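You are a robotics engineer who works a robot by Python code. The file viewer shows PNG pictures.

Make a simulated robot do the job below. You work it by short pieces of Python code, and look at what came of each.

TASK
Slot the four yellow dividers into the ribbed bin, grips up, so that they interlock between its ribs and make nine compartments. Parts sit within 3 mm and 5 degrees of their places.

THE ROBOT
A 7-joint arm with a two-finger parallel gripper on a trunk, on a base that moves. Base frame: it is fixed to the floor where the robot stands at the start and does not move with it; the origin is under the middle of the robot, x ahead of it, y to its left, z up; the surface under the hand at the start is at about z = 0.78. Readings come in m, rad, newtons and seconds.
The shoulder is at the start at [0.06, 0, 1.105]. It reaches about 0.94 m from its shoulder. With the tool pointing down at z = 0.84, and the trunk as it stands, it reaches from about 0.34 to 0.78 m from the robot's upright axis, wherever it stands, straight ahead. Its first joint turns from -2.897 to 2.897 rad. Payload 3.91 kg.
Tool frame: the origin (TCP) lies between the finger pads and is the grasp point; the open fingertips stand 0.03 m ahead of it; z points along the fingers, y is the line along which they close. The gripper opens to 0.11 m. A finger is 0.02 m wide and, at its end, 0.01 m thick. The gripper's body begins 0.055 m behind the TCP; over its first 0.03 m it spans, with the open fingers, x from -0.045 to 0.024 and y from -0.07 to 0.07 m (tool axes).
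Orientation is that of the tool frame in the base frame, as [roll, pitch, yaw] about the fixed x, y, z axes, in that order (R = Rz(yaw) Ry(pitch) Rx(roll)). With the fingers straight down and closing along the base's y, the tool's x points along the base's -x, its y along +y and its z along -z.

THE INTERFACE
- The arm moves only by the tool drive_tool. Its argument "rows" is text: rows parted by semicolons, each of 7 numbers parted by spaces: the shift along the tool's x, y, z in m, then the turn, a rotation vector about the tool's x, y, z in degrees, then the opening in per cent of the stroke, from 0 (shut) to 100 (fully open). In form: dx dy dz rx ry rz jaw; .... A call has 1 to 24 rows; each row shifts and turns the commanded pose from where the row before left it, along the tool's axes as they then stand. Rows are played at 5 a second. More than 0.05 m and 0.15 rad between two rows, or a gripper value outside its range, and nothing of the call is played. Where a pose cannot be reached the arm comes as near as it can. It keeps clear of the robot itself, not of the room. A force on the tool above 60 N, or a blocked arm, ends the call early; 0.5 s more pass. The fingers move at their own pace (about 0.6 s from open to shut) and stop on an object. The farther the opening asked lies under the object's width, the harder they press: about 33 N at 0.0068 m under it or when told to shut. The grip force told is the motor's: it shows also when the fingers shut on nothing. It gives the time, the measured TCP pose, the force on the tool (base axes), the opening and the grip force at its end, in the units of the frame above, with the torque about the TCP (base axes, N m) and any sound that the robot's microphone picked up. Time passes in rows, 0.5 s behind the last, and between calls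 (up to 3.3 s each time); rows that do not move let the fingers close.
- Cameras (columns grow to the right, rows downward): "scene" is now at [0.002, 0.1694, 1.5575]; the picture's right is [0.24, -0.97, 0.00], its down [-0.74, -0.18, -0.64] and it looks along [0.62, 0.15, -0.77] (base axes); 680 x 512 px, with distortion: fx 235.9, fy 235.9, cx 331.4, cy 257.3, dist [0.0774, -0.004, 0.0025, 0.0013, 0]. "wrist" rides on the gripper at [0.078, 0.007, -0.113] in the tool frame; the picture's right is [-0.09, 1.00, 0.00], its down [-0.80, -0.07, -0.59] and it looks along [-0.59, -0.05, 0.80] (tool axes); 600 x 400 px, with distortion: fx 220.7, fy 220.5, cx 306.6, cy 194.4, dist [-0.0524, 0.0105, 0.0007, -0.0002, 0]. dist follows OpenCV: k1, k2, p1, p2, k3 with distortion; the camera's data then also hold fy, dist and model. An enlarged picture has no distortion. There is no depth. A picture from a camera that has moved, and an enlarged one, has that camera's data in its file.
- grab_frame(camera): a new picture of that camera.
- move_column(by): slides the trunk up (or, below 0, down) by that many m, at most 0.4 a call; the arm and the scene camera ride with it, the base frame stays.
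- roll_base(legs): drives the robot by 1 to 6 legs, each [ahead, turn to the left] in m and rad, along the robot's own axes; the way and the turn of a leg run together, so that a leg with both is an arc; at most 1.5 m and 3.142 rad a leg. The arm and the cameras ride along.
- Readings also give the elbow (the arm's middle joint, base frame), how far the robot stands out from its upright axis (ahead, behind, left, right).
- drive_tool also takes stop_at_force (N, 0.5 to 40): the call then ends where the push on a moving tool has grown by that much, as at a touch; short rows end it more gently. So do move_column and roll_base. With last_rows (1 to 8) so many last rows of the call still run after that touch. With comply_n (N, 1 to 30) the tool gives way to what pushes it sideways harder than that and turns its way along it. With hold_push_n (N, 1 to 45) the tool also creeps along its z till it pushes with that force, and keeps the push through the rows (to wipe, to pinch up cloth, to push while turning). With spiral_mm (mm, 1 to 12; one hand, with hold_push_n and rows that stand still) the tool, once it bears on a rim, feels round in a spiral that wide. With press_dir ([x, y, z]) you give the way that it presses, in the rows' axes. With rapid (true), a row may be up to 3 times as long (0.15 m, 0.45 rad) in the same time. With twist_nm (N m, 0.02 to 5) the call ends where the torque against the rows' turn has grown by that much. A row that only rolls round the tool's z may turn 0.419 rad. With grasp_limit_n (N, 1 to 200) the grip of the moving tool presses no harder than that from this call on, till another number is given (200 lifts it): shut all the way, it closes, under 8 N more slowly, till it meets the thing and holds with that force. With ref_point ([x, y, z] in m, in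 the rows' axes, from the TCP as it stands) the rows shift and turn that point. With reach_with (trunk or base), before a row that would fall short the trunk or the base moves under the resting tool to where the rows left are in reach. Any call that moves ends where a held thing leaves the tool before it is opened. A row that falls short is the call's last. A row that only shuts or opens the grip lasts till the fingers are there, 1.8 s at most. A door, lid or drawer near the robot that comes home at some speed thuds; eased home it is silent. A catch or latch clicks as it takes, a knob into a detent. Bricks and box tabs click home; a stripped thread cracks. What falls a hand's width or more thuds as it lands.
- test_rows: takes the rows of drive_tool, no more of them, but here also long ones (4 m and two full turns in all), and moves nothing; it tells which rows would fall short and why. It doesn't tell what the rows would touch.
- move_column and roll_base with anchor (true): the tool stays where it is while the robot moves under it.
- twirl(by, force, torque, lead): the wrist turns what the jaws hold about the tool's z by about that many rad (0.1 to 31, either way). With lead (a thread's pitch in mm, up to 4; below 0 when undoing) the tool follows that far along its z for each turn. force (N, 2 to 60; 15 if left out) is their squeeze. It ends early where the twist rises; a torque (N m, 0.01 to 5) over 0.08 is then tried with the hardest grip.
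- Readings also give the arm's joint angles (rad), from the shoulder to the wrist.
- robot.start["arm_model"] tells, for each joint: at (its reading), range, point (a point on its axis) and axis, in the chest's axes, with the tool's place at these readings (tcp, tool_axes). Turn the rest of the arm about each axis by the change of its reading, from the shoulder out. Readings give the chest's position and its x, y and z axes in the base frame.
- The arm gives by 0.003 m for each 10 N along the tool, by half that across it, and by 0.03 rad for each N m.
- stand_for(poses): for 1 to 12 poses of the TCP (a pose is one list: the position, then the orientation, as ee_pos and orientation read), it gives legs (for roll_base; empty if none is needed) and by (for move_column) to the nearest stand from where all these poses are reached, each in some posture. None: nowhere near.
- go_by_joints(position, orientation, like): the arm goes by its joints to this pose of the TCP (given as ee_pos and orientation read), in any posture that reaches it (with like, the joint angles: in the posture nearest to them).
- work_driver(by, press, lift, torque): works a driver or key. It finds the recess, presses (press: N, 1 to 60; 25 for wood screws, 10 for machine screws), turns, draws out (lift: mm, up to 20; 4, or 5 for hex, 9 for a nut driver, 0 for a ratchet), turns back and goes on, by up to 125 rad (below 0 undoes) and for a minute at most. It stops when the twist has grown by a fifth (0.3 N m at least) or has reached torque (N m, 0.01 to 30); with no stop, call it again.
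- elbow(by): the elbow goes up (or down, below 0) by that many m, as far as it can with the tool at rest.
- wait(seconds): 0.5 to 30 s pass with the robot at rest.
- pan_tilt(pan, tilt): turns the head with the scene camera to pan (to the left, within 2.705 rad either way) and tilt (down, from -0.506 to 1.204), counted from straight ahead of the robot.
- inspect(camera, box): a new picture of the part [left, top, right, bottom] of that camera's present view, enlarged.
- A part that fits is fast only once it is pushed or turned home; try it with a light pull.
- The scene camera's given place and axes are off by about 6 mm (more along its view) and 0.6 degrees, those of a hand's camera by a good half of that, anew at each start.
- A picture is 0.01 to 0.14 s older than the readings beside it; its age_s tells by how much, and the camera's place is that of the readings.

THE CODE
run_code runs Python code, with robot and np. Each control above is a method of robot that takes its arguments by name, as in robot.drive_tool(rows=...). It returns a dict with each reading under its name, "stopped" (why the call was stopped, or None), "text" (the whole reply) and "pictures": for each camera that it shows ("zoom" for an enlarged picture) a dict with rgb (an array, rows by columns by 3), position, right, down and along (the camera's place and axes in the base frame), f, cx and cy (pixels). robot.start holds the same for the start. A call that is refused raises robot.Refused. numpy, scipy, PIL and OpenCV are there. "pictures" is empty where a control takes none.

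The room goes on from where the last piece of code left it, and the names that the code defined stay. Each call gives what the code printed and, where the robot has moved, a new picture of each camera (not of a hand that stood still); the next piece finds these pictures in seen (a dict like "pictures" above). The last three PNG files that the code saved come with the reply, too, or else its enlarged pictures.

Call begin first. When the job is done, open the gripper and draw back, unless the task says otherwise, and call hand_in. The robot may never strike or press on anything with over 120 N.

Request:
begin()

```text
The code runs in /workdir/runs/start0.
time_s: 0.0
ee_pos: [0.4438, 0.0527, 1.1301]
orientation: [-3.141, -0.001, -3.14]
contact_force: [0.2, -0.1, -0.5]
ft_torque: [-0.05, -0.01, -0.03]
gripper_width: 0.1098
grasp_force: 0.1
joint angles: [-0.267, 0.079, -0.136, 2.025, 0.012, 1.038, 0.124]
elbow: [0.128, 0.011, 1.4814]
trunk travel left (down, up): [-0.55, 0.06]
robot x, y, heading: [0.0023, -0.0073, -0.001]
stands out: [0.492, 0.25, 0.261, 0.258]
chest position: [-0.0004, 0.0005, 1.1052]
chest axes: [[1.0, 0.0, 0.0], [0.0, 1.0, -0.0001], [0.0, 0.0001, 1.0]]
head pan, tilt: [0.239, 0.873]
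at 0 s; pictures: scene, wrist
```

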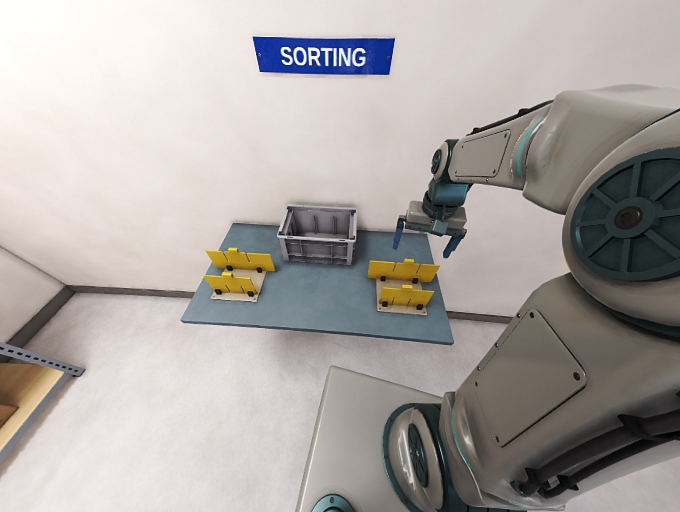

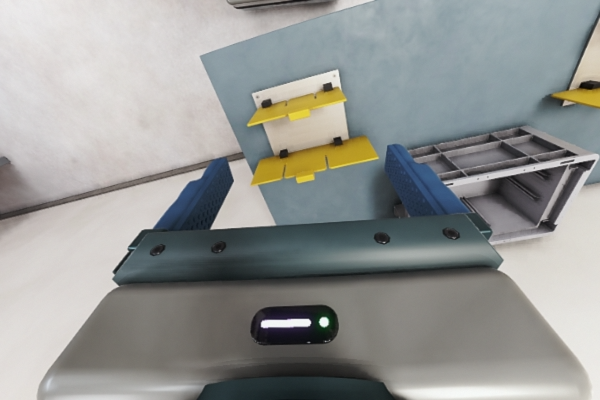

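```python
from PIL import Image
print(robot.start.keys())
print(robot.start['arm_model'])
for k,v in robot.start['pictures'].items():
    print(k,{a:b for a,b in v.items() if a!='rgb'})
a=robot.inspect(camera='scene',box=[190,230,300,315])
b=robot.inspect(camera='scene',box=[265,190,375,275])
c=robot.inspect(camera='scene',box=[350,240,460,325])
print(a['text'])
print({k:v for k,v in a['pictures']['zoom'].items() if k!='rgb'}, a['pictures']['zoom']['rgb'].shape)
```

```text
dict_keys(['stopped', 'text', 'time_s', 'ee_pos', 'orientation', 'contact_force', 'ft_torque', 'gripper_width', 'grasp_force', 'joint angles', 'elbow', 'trunk travel left (down, up)', 'robot x, y, heading', 'stands out', 'chest position', 'chest axes', 'head pan, tilt', 'pictures', 'arm_model'])
{'at': [-0.26669, 0.07906, -0.13614, 2.02493, 0.01257, 1.03847, 0.12462], 'range': [[-2.86234, 2.86234], [-1.46608, 2.05949], [-2.56563, 2.56563], [0.03491, 2.56563], [-2.86234, 2.86234], [-2.00713, 2.00713], [-3.00197, 3.00197]], 'point': [[0.06, -0.0001, -0.1599], [0.06, -0.0001, 0.0001], [0.0686, 0.0023, 0.1137], [0.1263, 0.0127, 0.3759], [0.241, 0.0275, 0.3516], [0.4445, 0.053, 0.2309], [0.4445, 0.0531, 0.1609]], 'axis': [[0.0, 0.0001, -1.0], [-0.2635, 0.9647, 0.0001], [0.0761, 0.0207, 0.9969], [-0.1306, 0.9914, -0.0106], [0.8549, 0.1072, -0.5075], [-0.1244, 0.9922, 0.0002], [0.0, 0.0002, -1.0]], 'slides': [False, False, False, False, False, False, False], 'tcp': [0.4445, 0.0531, 0.0259], 'tool_axes': [[-1.0, 0.0, 0.0], [0.0, 1.0, 0.0002], [0.0, 0.0002, -1.0]]}
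scene {'position': array([0.002 , 0.1694, 1.5575]), 'right': array([ 2.376e-01, -9.714e-01,  1.000e-04]), 'down': array([-0.7442, -0.1821, -0.6426]), 'along': array([ 0.6242,  0.1527, -0.7662]), 'f': 235.9, 'cx': 331.4, 'cy': 257.3, 'fy': 235.9, 'dist': array([ 0.0774, -0.004 ,  0.0025,  0.0013,  0.    ]), 'model': 'radial', 'age_s': 0.035}
wrist {'position': array([0.3669, 0.0597, 1.2432]), 'right': array([8.680e-02, 9.962e-01, 2.000e-04]), 'down': array([ 0.8003, -0.0699,  0.5956]), 'along': array([ 0.5934, -0.0515, -0.8033]), 'f': 220.7, 'cx': 306.6, 'cy': 194.4, 'fy': 220.5, 'dist': array([-0.0524,  0.0105,  0.0007, -0.0002,  0.    ]), 'model': 'radial', 'age_s': 0.025}
6.07 times; it has an f, cx and cy of its own
{'position': array([0.002 , 0.1694, 1.5575]), 'right': array([ 2.376e-01, -9.714e-01,  1.000e-04]), 'down': array([-0.7442, -0.1821, -0.6426]), 'along': array([ 0.6242,  0.1527, -0.7662]), 'f': 1431.2, 'cx': 853.6, 'cy': 165.7, 'age_s': 0.035} (513, 680, 3)
at 0 s; pictures: 002_zoom.png, 003_zoom.png, 004_zoom.png
```

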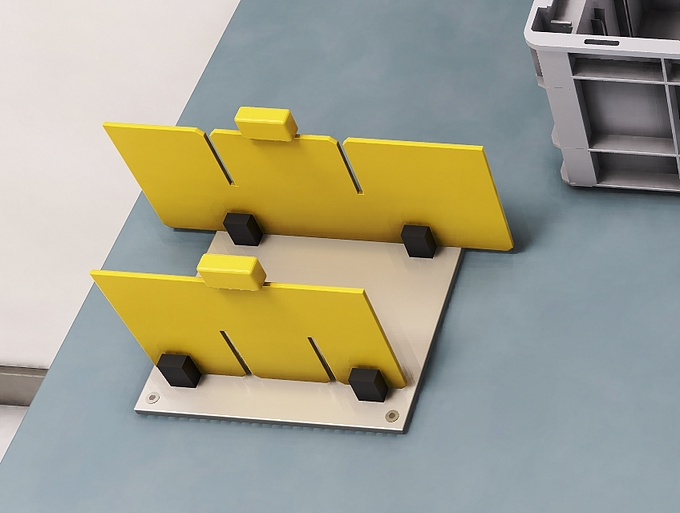

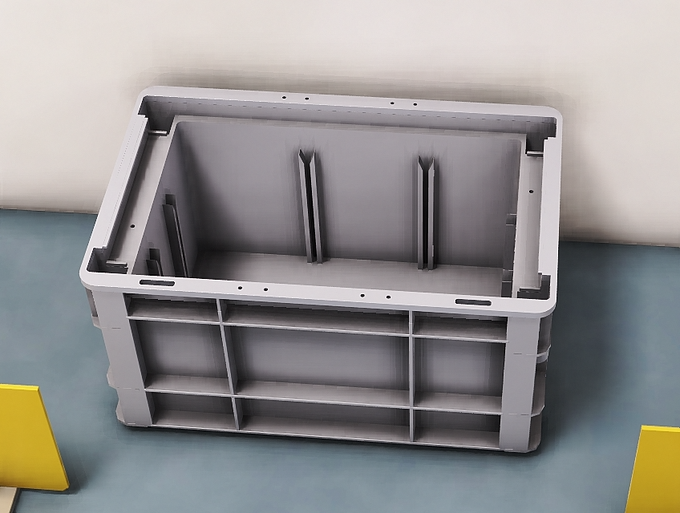

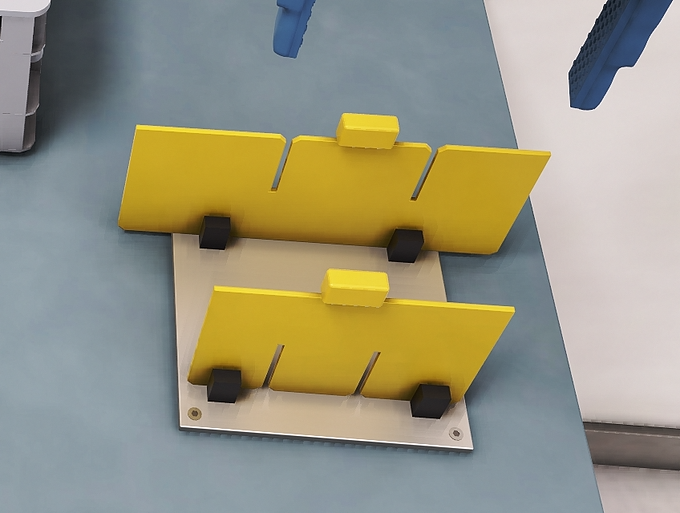

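```python
import cv2, json
from scipy.spatial.transform import Rotation as Rot
np.set_printoptions(precision=4,suppress=True,linewidth=160)
def Kd(p):
    K=np.array([[p['f'],0,p['cx']],[0,p.get('fy',p['f']),p['cy']],[0,0,1.]])
    d=np.array(p['dist'],float) if 'dist' in p else np.zeros(5)
    return K,d
def Rc(p):
    M=np.array([p['right'],p['down'],p['along']]).T
    U,_,Vt=np.linalg.svd(M); return U@Vt
def ray(p,uv):
    K,d=Kd(p)
    xy=cv2.undistortPointsIter(np.array([[uv]],float),K,d,None,None,(3,50,1e-9))[0,0]
    v=Rc(p)@np.array([xy[0],xy[1],1.]); return np.array(p['position'],float),v/np.linalg.norm(v)
def onz(p,uv,z):
    o,v=ray(p,uv); return o+v*(z-o[2])/v[2]
def proj(p,P):
    K,d=Kd(p); P=np.atleast_2d(np.array(P,float))
    X=(P-p['position'])@Rc(p)
    return cv2.projectPoints(X,np.zeros(3),np.zeros(3),K,d)[0][:,0]
def tri(obs):
    A=np.zeros((3,3));b=np.zeros(3);rs=[]
    for p,uv in obs:
        o,v=ray(p,uv);M=np.eye(3)-np.outer(v,v);A+=M;b+=M@o;rs.append((o,M))
    X=np.linalg.solve(A,b)
    return X,[round(float(np.linalg.norm(M@(X-o)))*1000,2) for o,M in rs]
zl,zb,zr=[x['pictures']['zoom'] for x in (a,b,c)]
s0=robot.start['pictures']['scene'];w0=robot.start['pictures']['wrist']
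for n,uv in dict(tfl=(181,321),tfr=(453,343),tbl=(232,222),tbr=(427,233)).items(): print(n,onz(s0,uv,.78))
print('left rack',[onz(zl,uv,.785) for uv in [(135,410),(405,432),(172,228),(512,250)]])
print('right rack',[onz(zr,uv,.785) for uv in [(180,428),(472,449),(120,229),(497,253)]])
print('bin base',[onz(zb,uv,.78) for uv in [(122,424),(535,452)]])
print('bin top',[onz(zb,uv,.927) for uv in [(82,283),(555,312),(562,108),(143,87)]])
print(tri([(zr,(368,118)),(w0,(305,179))]))
print(tri([(zr,(357,275)),(w0,(299,116))]))
print(tri([(zr,(550,152)),(w0,(251,185))]))
print(tri([(zr,(137,125)),(w0,(378,158))]))
print(tri([(zr,(514,308)),(w0,(247,127))]))
print(tri([(zr,(216,287)),(w0,(347,100))]))
```

```text
tfl [0.2385 0.7566 0.78  ]
tfr [ 0.3793 -0.1413  0.78  ]
tbl [0.7385 0.846  0.78  ]
tbr [ 0.8844 -0.0713  0.78  ]
left rack [array([0.3353, 0.7067, 0.785 ]), array([0.3607, 0.5385, 0.785 ]), array([0.4676, 0.7601, 0.785 ]), array([0.5051, 0.5285, 0.785 ])]
right rack [array([0.4283, 0.1045, 0.785 ]), array([ 0.4555, -0.0631,  0.785 ]), array([0.5624, 0.1595, 0.785 ]), array([ 0.6016, -0.0803,  0.785 ])]
bin base [array([0.5715, 0.5159, 0.78  ]), array([0.6158, 0.2294, 0.78  ])]
bin top [array([0.5642, 0.5155, 0.927 ]), array([0.6095, 0.226 , 0.927 ]), array([0.8048, 0.2554, 0.927 ]), array([0.7575, 0.5478, 0.927 ])]
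(array([0.558 , 0.0392, 0.9409]), [1.49, 1.49])
(array([0.4608, 0.0388, 0.9265]), [2.06, 2.06])
(array([ 0.5863, -0.0675,  0.9059]), [4.64, 4.64])
(array([0.5436, 0.1625, 0.9156]), [0.79, 0.79])
(array([ 0.4805, -0.0494,  0.8958]), [2.97, 2.97])
(array([0.4476, 0.1084, 0.911 ]), [2.78, 2.78])
at 0 s; pictures: none, as the robot has not moved
```

```python
for z in (0.3,0.85,0.9,0.94): print(z,onz(s0,(330,366),z),onz(s0,(441,398),z),onz(s0,(297,510),z))
r=robot.pan_tilt(pan=0.9,tilt=1.2)
p1=robot.grab_frame(camera='scene')['pictures']['scene']
Image.fromarray(p1['rgb']).save('a.png')
r=robot.pan_tilt(pan=2.3,tilt=1.0)
p2=robot.grab_frame(camera='scene')['pictures']['scene']
Image.fromarray(p2['rgb']).save('b.png')
r=robot.pan_tilt(pan=0.24,tilt=0.9)
print(r['text'])
```

```text
0.3 [0.3426 0.2601 0.3   ] [ 0.341  -0.2559  0.3   ] [-0.1288  0.2632  0.3   ]
0.85 [0.1936 0.2204 0.85  ] [ 0.1927 -0.0699  0.85  ] [-0.0716  0.2222  0.85  ]
0.9 [0.1801 0.2168 0.9   ] [ 0.1793 -0.053   0.9   ] [-0.0664  0.2185  0.9   ]
0.94 [0.1693 0.2139 0.94  ] [ 0.1685 -0.0395  0.94  ] [-0.0622  0.2155  0.94  ]
time_s: 5.7
ee_pos: [0.4438, 0.0527, 1.1301]
orientation: [-3.141, -0.001, -3.14]
contact_force: [-0.3, 0.2, -0.4]
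ft_torque: [0.0, 0.02, -0.02]
gripper_width: 0.1098
grasp_force: 0.1
joint angles: [-0.267, 0.079, -0.136, 2.025, 0.012, 1.038, 0.124]
elbow: [0.128, 0.011, 1.4814]
trunk travel left (down, up): [-0.55, 0.06]
robot x, y, heading: [0.0023, -0.0073, -0.001]
stands out: [0.492, 0.25, 0.261, 0.258]
chest position: [-0.0004, 0.0005, 1.1052]
chest axes: [[1.0, 0.0, 0.0], [0.0, 1.0, -0.0001], [0.0, 0.0001, 1.0]]
head pan, tilt: [0.241, 0.902]
at 6 s; pictures: scene, wrist, a.png, b.png
```

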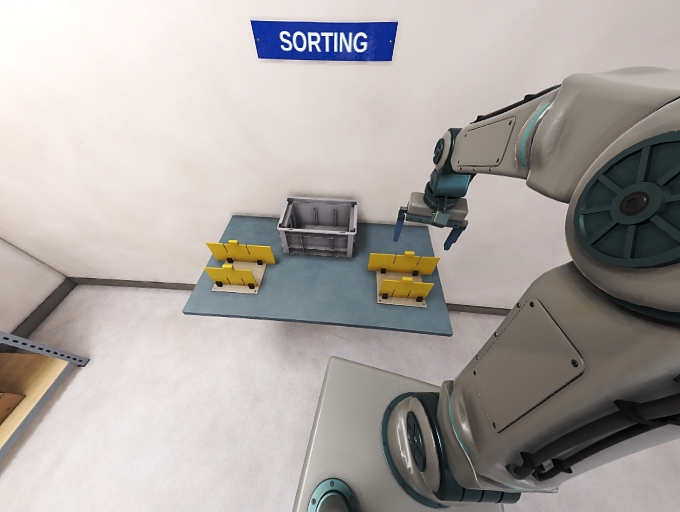

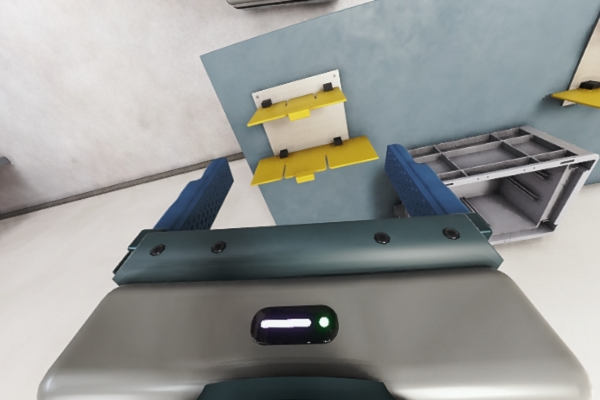

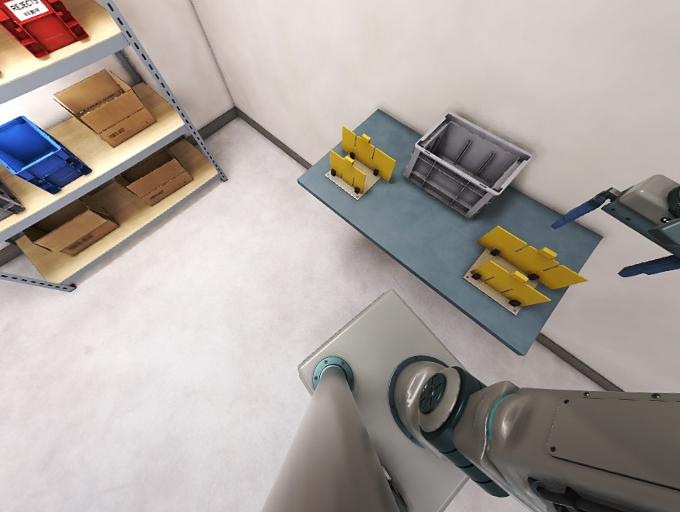

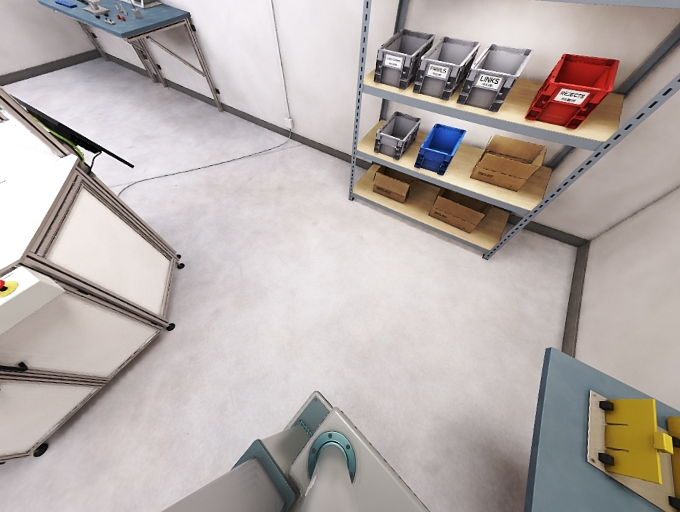

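```python
r=robot.roll_base(legs=[[0,1.726],[0.265,0],[0,-1.571]])
print(r['text'])
r=robot.pan_tilt(pan=-0.2,tilt=0.95)
```

```text
time_s: 15.4
ee_pos: [0.3731, 0.413, 1.1305]
orientation: [3.141, -0.001, -2.905]
contact_force: [-0.6, -0.2, -0.2]
ft_torque: [0.01, -0.02, -0.01]
gripper_width: 0.1098
grasp_force: 0.2
joint angles: [-0.265, 0.08, -0.136, 2.025, 0.014, 1.037, 0.122]
elbow: [0.0735, 0.2989, 1.4819]
trunk travel left (down, up): [-0.55, 0.06]
robot x, y, heading: [-0.0447, 0.2579, 0.236]
stands out: [0.492, 0.254, 0.26, 0.258]
chest position: [-0.0471, 0.2584, 1.1051]
chest axes: [[0.9722, 0.234, -0.0001], [-0.234, 0.9722, 0.0], [0.0001, 0.0, 1.0]]
head pan, tilt: [0.241, 0.902]
at 17 s; pictures: scene, wrist
```

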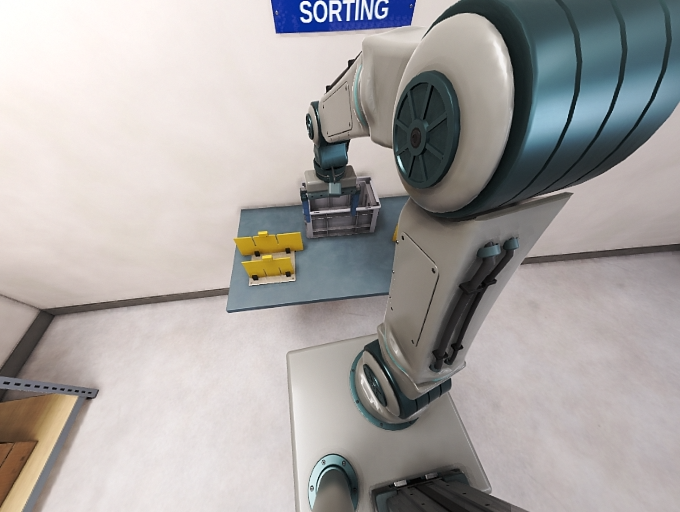

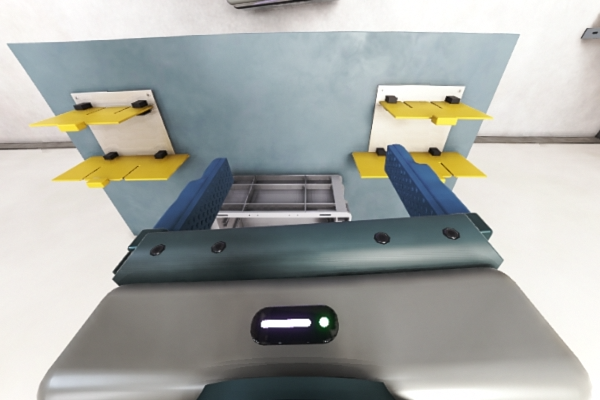

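```python
r=robot.roll_base(legs=[[0,-0.078],[0.11,0]])
print(r['text'])
```

```text
time_s: 18.6
ee_pos: [0.4966, 0.3991, 1.1303]
orientation: [3.141, 0.0, -2.981]
contact_force: [0.3, -0.1, -0.7]
ft_torque: [0.02, 0.0, -0.01]
gripper_width: 0.1098
grasp_force: 0.0
joint angles: [-0.265, 0.08, -0.136, 2.025, 0.012, 1.037, 0.124]
elbow: [0.1856, 0.3056, 1.4803]
trunk travel left (down, up): [-0.55, 0.06]
robot x, y, heading: [0.0641, 0.2713, 0.151]
stands out: [0.493, 0.255, 0.258, 0.258]
chest position: [0.0643, 0.2757, 1.1044]
chest axes: [[0.9874, 0.1581, -0.0004], [-0.1581, 0.9874, -0.0001], [0.0004, 0.0002, 1.0]]
head pan, tilt: [-0.201, 0.948]
at 19 s; pictures: scene, wrist
```

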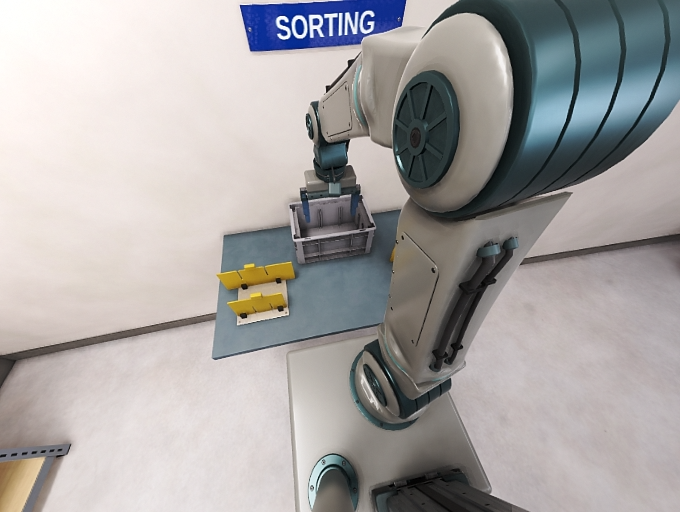

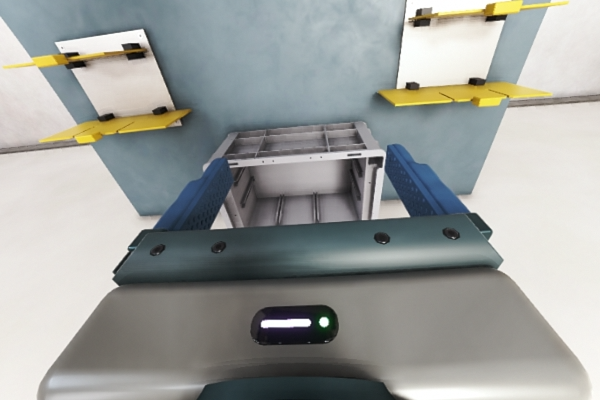

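```python
TH=0.157
def Rz(a): return Rot.from_euler('z',a).as_matrix()
RT=Rz(TH)
def W(u,v,z): return RT@np.array([u,v,z])
def Tb(P): return np.array(P)@RT
D=np.diag([-1.,1,-1])
def Rd(yawdeg,tilt=0):
    # tilt: deg about tool y
    return Rz(TH+np.radians(yawdeg))@D@Rot.from_euler('y',tilt,degrees=True).as_matrix()
last=r; JAW=100
def pose(r=None):
    r=r or last
    return np.array(r['ee_pos']),Rot.from_euler('xyz',r['orientation']).as_matrix()
def mkrows(p0,R0,p1,R1,jaw,step=0.03,astep=0.11,n=None):
    rv=Rot.from_matrix(R0.T@R1).as_rotvec()
    if n is None: n=max(1,int(np.ceil(max(np.linalg.norm(p1-p0)/step,np.linalg.norm(rv)/astep))))
    rows=[];R=R0.copy()
    for i in range(n):
        d=R.T@(p1-p0)/n
        rows.append(list(d)+list(np.degrees(rv/n))+[jaw])
        R=R@Rot.from_rotvec(rv/n).as_matrix()
    return rows
def txt(rows): return '; '.join(' '.join('%.6f'%x for x in r) for r in rows)
def drive(rows,**kw):
    global last
    for i in range(0,len(rows),24):
        last=robot.drive_tool(rows=txt(rows[i:i+24]),**kw)
        if last['stopped']:
            print('STOPPED',last['stopped']);break
    return last
def st(tag=''):
    p,R=pose()
    M=RT.T@R@D
    e=Rot.from_matrix(M).as_euler('xyz',degrees=True)
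    print(tag,'uvz',Tb(p),'rpy',np.round(e,2),'F',Tb(last['contact_force']).round(1),'T',Tb(last['ft_torque']).round(2),'w',last['gripper_width'],'g',last['grasp_force'],'t',last['time_s'], [l for l in last['text'].split('\n') if 'sound' in l or 'heard' in l or 'short' in l])
def go(p1,R1=None,jaw=None,step=0.03,astep=0.11,still=0,**kw):
    global JAW
    if jaw is not None: JAW=jaw
    p0,R0=pose()
    if R1 is None: R1=R0
    rows=mkrows(p0,R0,np.array(p1,float),R1,JAW,step,astep)+[[0]*6+[JAW]]*still
    return drive(rows,**kw)
def test(p1,R1):
    p0,R0=pose()
    return robot.test_rows(rows=txt(mkrows(p0,R0,np.array(p1,float),R1,JAW,n=12)))['text']
views={}
def snap(name,cam='wrist',box=None,save=True):
    if box is None: p=robot.grab_frame(camera=cam)['pictures'][cam]
    else: p=robot.inspect(camera=cam,box=[int(x) for x in box])['pictures']['zoom']
    p=dict(p);p['tool']=pose();p['cam']=cam
    views[name]=p
    if save: Image.fromarray(p['rgb']).save(name+'.png')
    return p
print(test(W(0.72,0.274,1.06),Rd(0,15)))
print(test(W(0.72,0.274,1.06),Rd(0,-15)))
print(Rd(0,15)[:,2],Rd(0,-15)[:,2])
```

```text
every row is in reach
every row is in reach
[-0.2556 -0.0405 -0.9659] [ 0.2556  0.0405 -0.9659]
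at 19 s; pictures: scene, wrist
```

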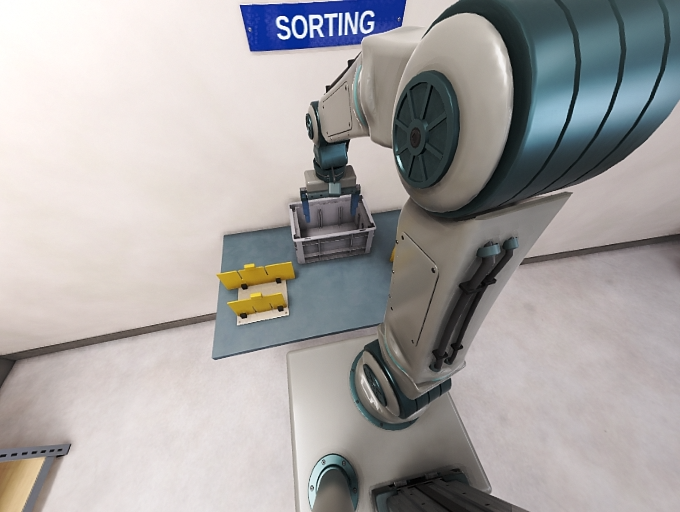

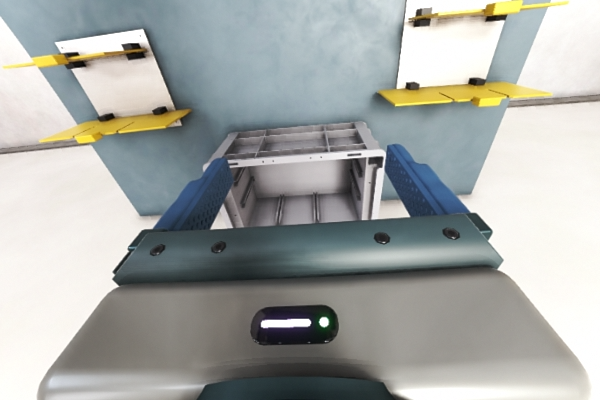

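```python
go(W(0.72,0.274,1.05),Rd(0,10),still=2);st()
p=snap('b0',save=False)
print(last['joint angles'],last['chest position'])
```

```text
uvz [0.7183 0.2735 1.0477] rpy [ 0.03 10.03 -0.2 ] F [-0.1 -0.3  0.4] T [ 0.    0.   -0.01] w 0.1098 g 0.2 t 20.6 []
[-0.11, 0.66, -0.148, 1.41, 0.091, 1.255, -0.045] [0.0638, 0.2759, 1.1046]
at 21 s; pictures: scene, wrist
```

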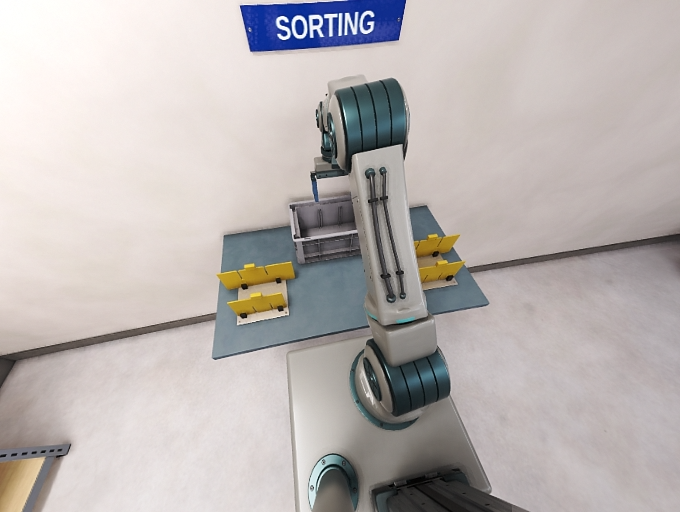

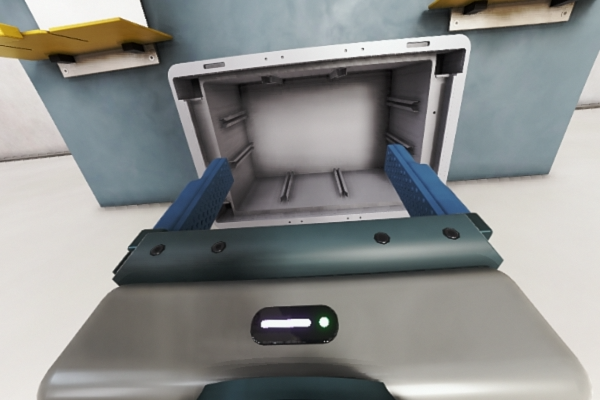

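```python
import time
t=time.time()
p=snap('z1',box=[160,50,310,150]);print(p['rgb'].shape,p['f'],p['cx'],p['cy'])
p=snap('z2',box=[330,30,480,130])
p=snap('z3',box=[245,135,395,235])
print(time.time()-t)
```

```text
(396, 600, 3) 821.9 578.0 561.7
1.9606518745422363
at 21 s; pictures: z1.png, z2.png, z3.png
```

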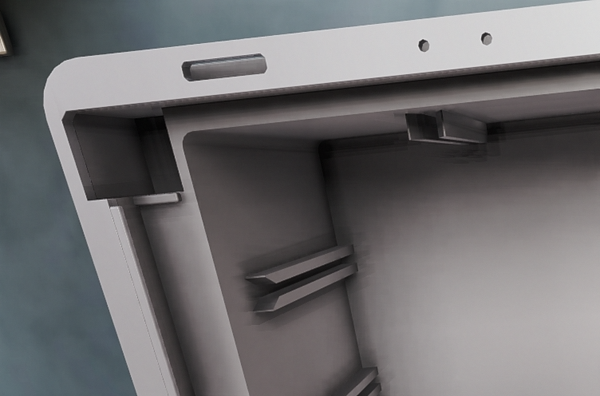

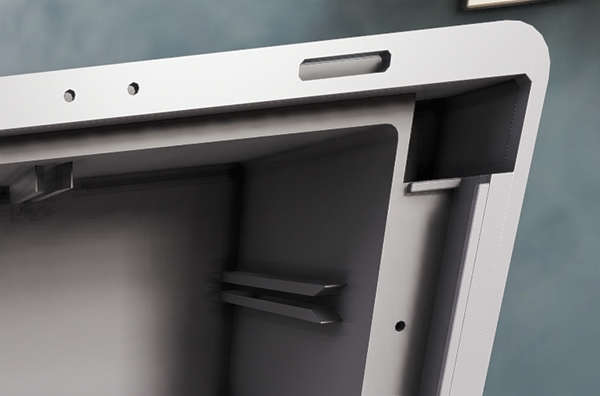

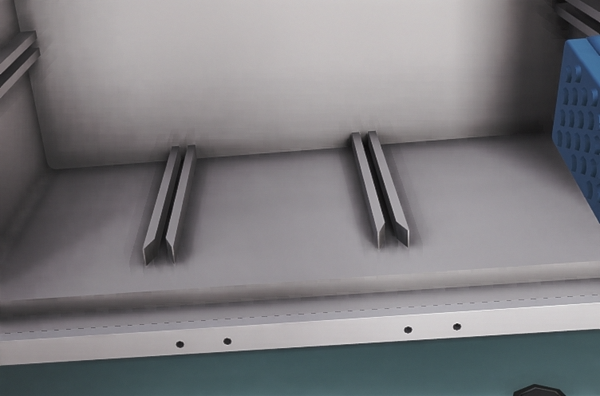

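```python
def mosaic(name,cam='wrist',box=(120,0,480,240),tile=(120,80),F=1100):
    tiles=[]
    for y in range(box[1],box[3],tile[1]-8):
        for x in range(box[0],box[2],tile[0]-12):
            Wd,H=(600,400) if cam=='wrist' else (680,512)
            x0=min(x,Wd-tile[0]);y0=min(y,H-tile[1])
            tiles.append(robot.inspect(camera=cam,box=[x0,y0,x0+tile[0],y0+tile[1]])['pictures']['zoom'])
    lo=np.min([[-t['cx']/t['f'],-t['cy']/t['f']] for t in tiles],0)
    hi=np.max([[(t['rgb'].shape[1]-t['cx'])/t['f'],(t['rgb'].shape[0]-t['cy'])/t['f']] for t in tiles],0)
    cx,cy=-lo*F; w,h=((hi-lo)*F).astype(int)
    acc=np.zeros((h,w,3),np.float32);wt=np.zeros((h,w),np.float32)
    for t in tiles:
        s=F/t['f'];M=np.array([[s,0,cx-s*t['cx']],[0,s,cy-s*t['cy']]])
        hh,ww=t['rgb'].shape[:2]
        m=np.minimum.outer(np.minimum(np.arange(hh),np.arange(hh)[::-1]),np.minimum(np.arange(ww),np.arange(ww)[::-1])).astype(np.float32)**2
        m=cv2.warpAffine(m,M,(w,h))
        acc+=cv2.warpAffine(t['rgb'].astype(np.float32),M,(w,h),borderMode=cv2.BORDER_REPLICATE)*m[...,None];wt+=m
    img=(acc/np.maximum(wt,1e-6)[...,None]).clip(0,255).astype(np.uint8)
    p={k:v for k,v in tiles[0].items() if k not in('rgb','dist','fy')}
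    p.update(rgb=img,f=F,cx=cx,cy=cy,tool=pose(),cam=cam)
    views[name]=p;Image.fromarray(img).save(name+'.png');return p
t=time.time()
p=mosaic('m0',box=(150,20,470,230));print(p['rgb'].shape,time.time()-t)
def camtool(p):
    tp,tR=p['tool'];return tR.T@(p['position']-tp),tR.T@Rc(p)
print(camtool(p),camtool(views['b0']))
```

```text
(1179, 1797, 3) 6.861392021179199
(array([ 0.0776,  0.0065, -0.1145]), array([[-0.0881, -0.8009, -0.5923],
       [ 0.9961, -0.0699, -0.0537],
       [ 0.0016, -0.5947,  0.804 ]])) (array([ 0.0776,  0.0065, -0.1145]), array([[-0.0881, -0.8009, -0.5923],
       [ 0.9961, -0.0699, -0.0537],
       [ 0.0016, -0.5947,  0.804 ]]))
at 21 s; pictures: m0.png
```

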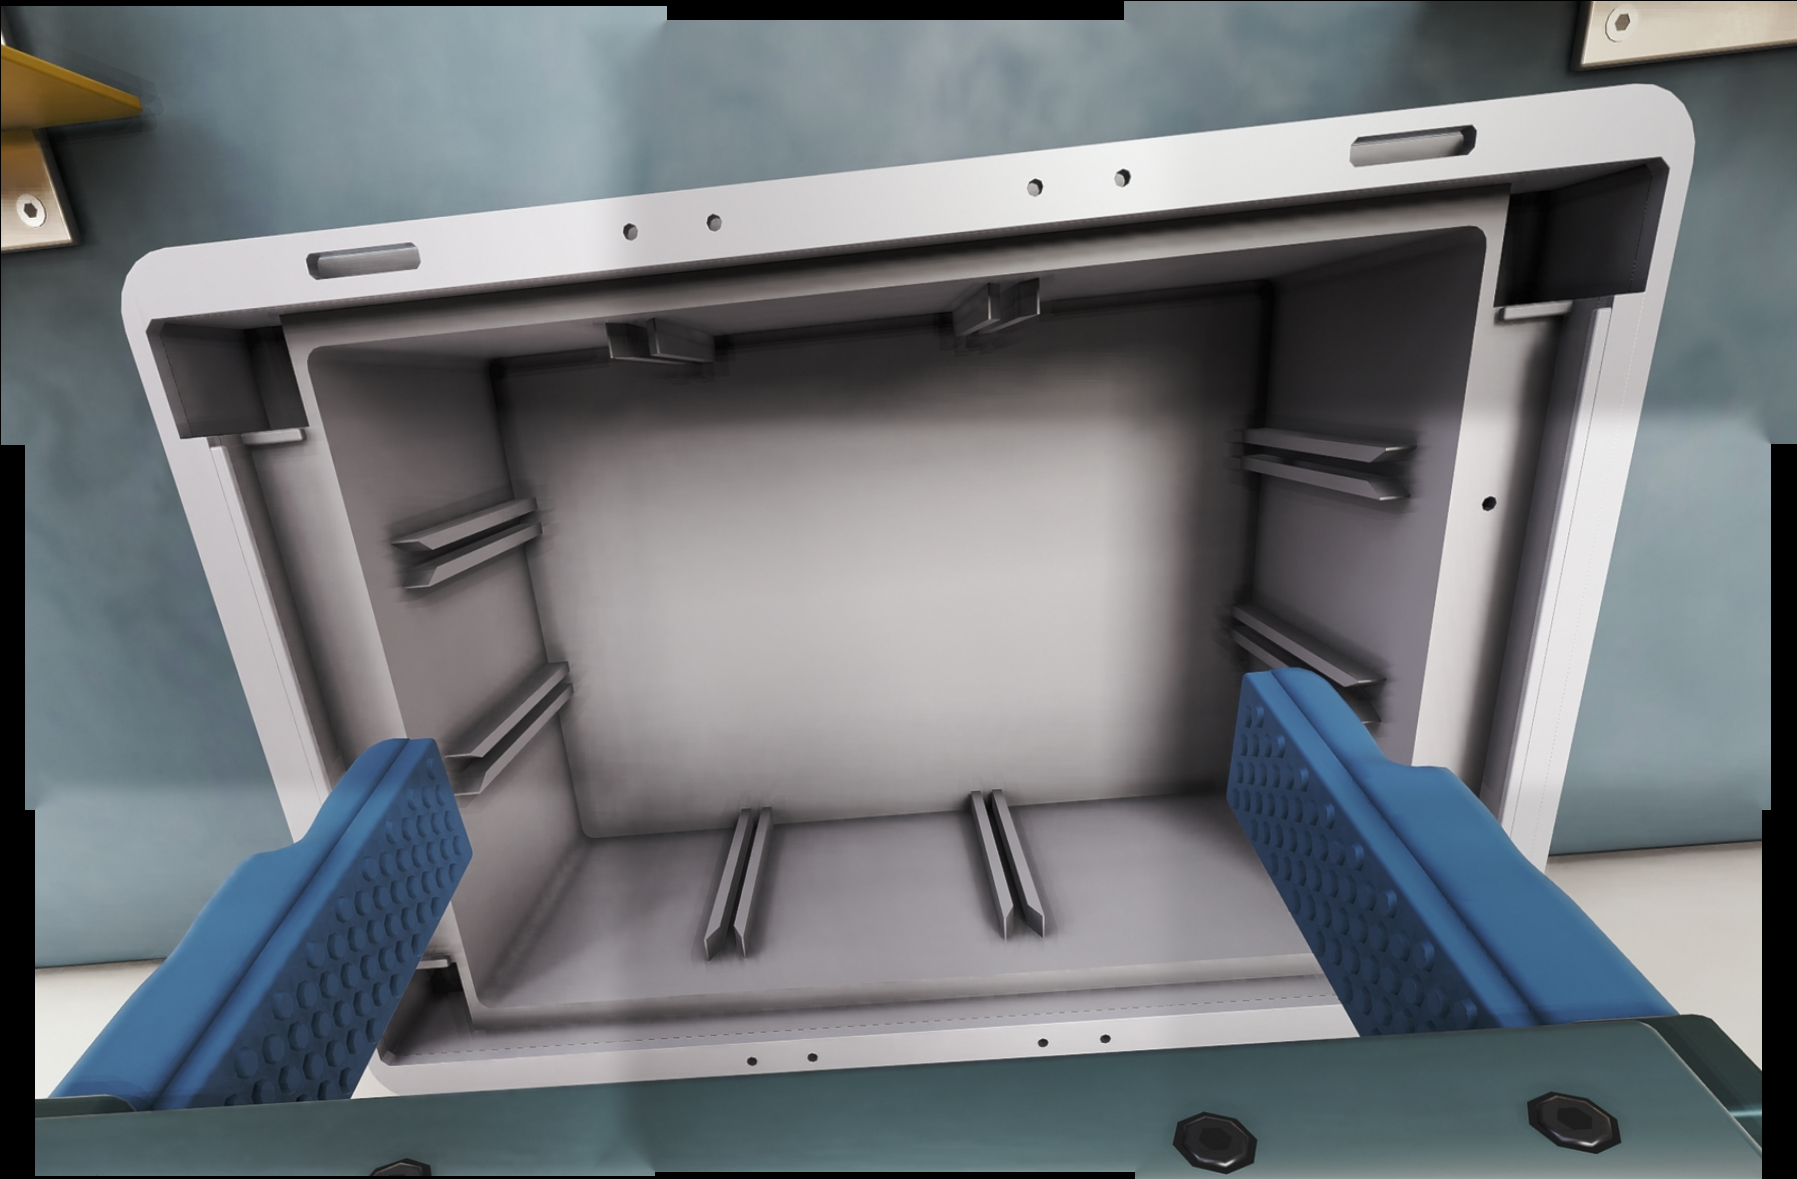

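```python
go(W(0.737,0.274,1.06),Rd(90,8),still=3);st()
p=mosaic('m1',box=(150,0,470,230));print(camtool(p)[0])
go(W(0.737,0.274,1.06),Rd(0,0),still=0)
go(W(0.737,0.274,1.06),Rd(-90,8),still=3);st()
p=mosaic('m2',box=(150,0,470,230));print(camtool(p)[0])
print(last['joint angles'],last['chest position'])
```

```text
uvz [0.7372 0.2728 1.0621] rpy [ 0.21  8.19 89.87] F [-0.4  0.8  0. ] T [-0.04 -0.    0.01] w 0.1098 g 0.0 t 24.2 []
[ 0.0781  0.005  -0.1121]
 uvz [0.7383 0.2725 1.0583] rpy [  0.03   8.19 -90.27] F [ 0.5  0.  -0.5] T [0.02 0.01 0.  ] w 0.1098 g 0.0 t 31.3 []
[ 0.0805  0.0077 -0.1147]
[-0.248, 0.639, -0.428, 1.468, 0.436, 1.133, 1.272] [0.0642, 0.2758, 1.1048]
at 31 s; pictures: scene, wrist, m1.png, m2.png
```

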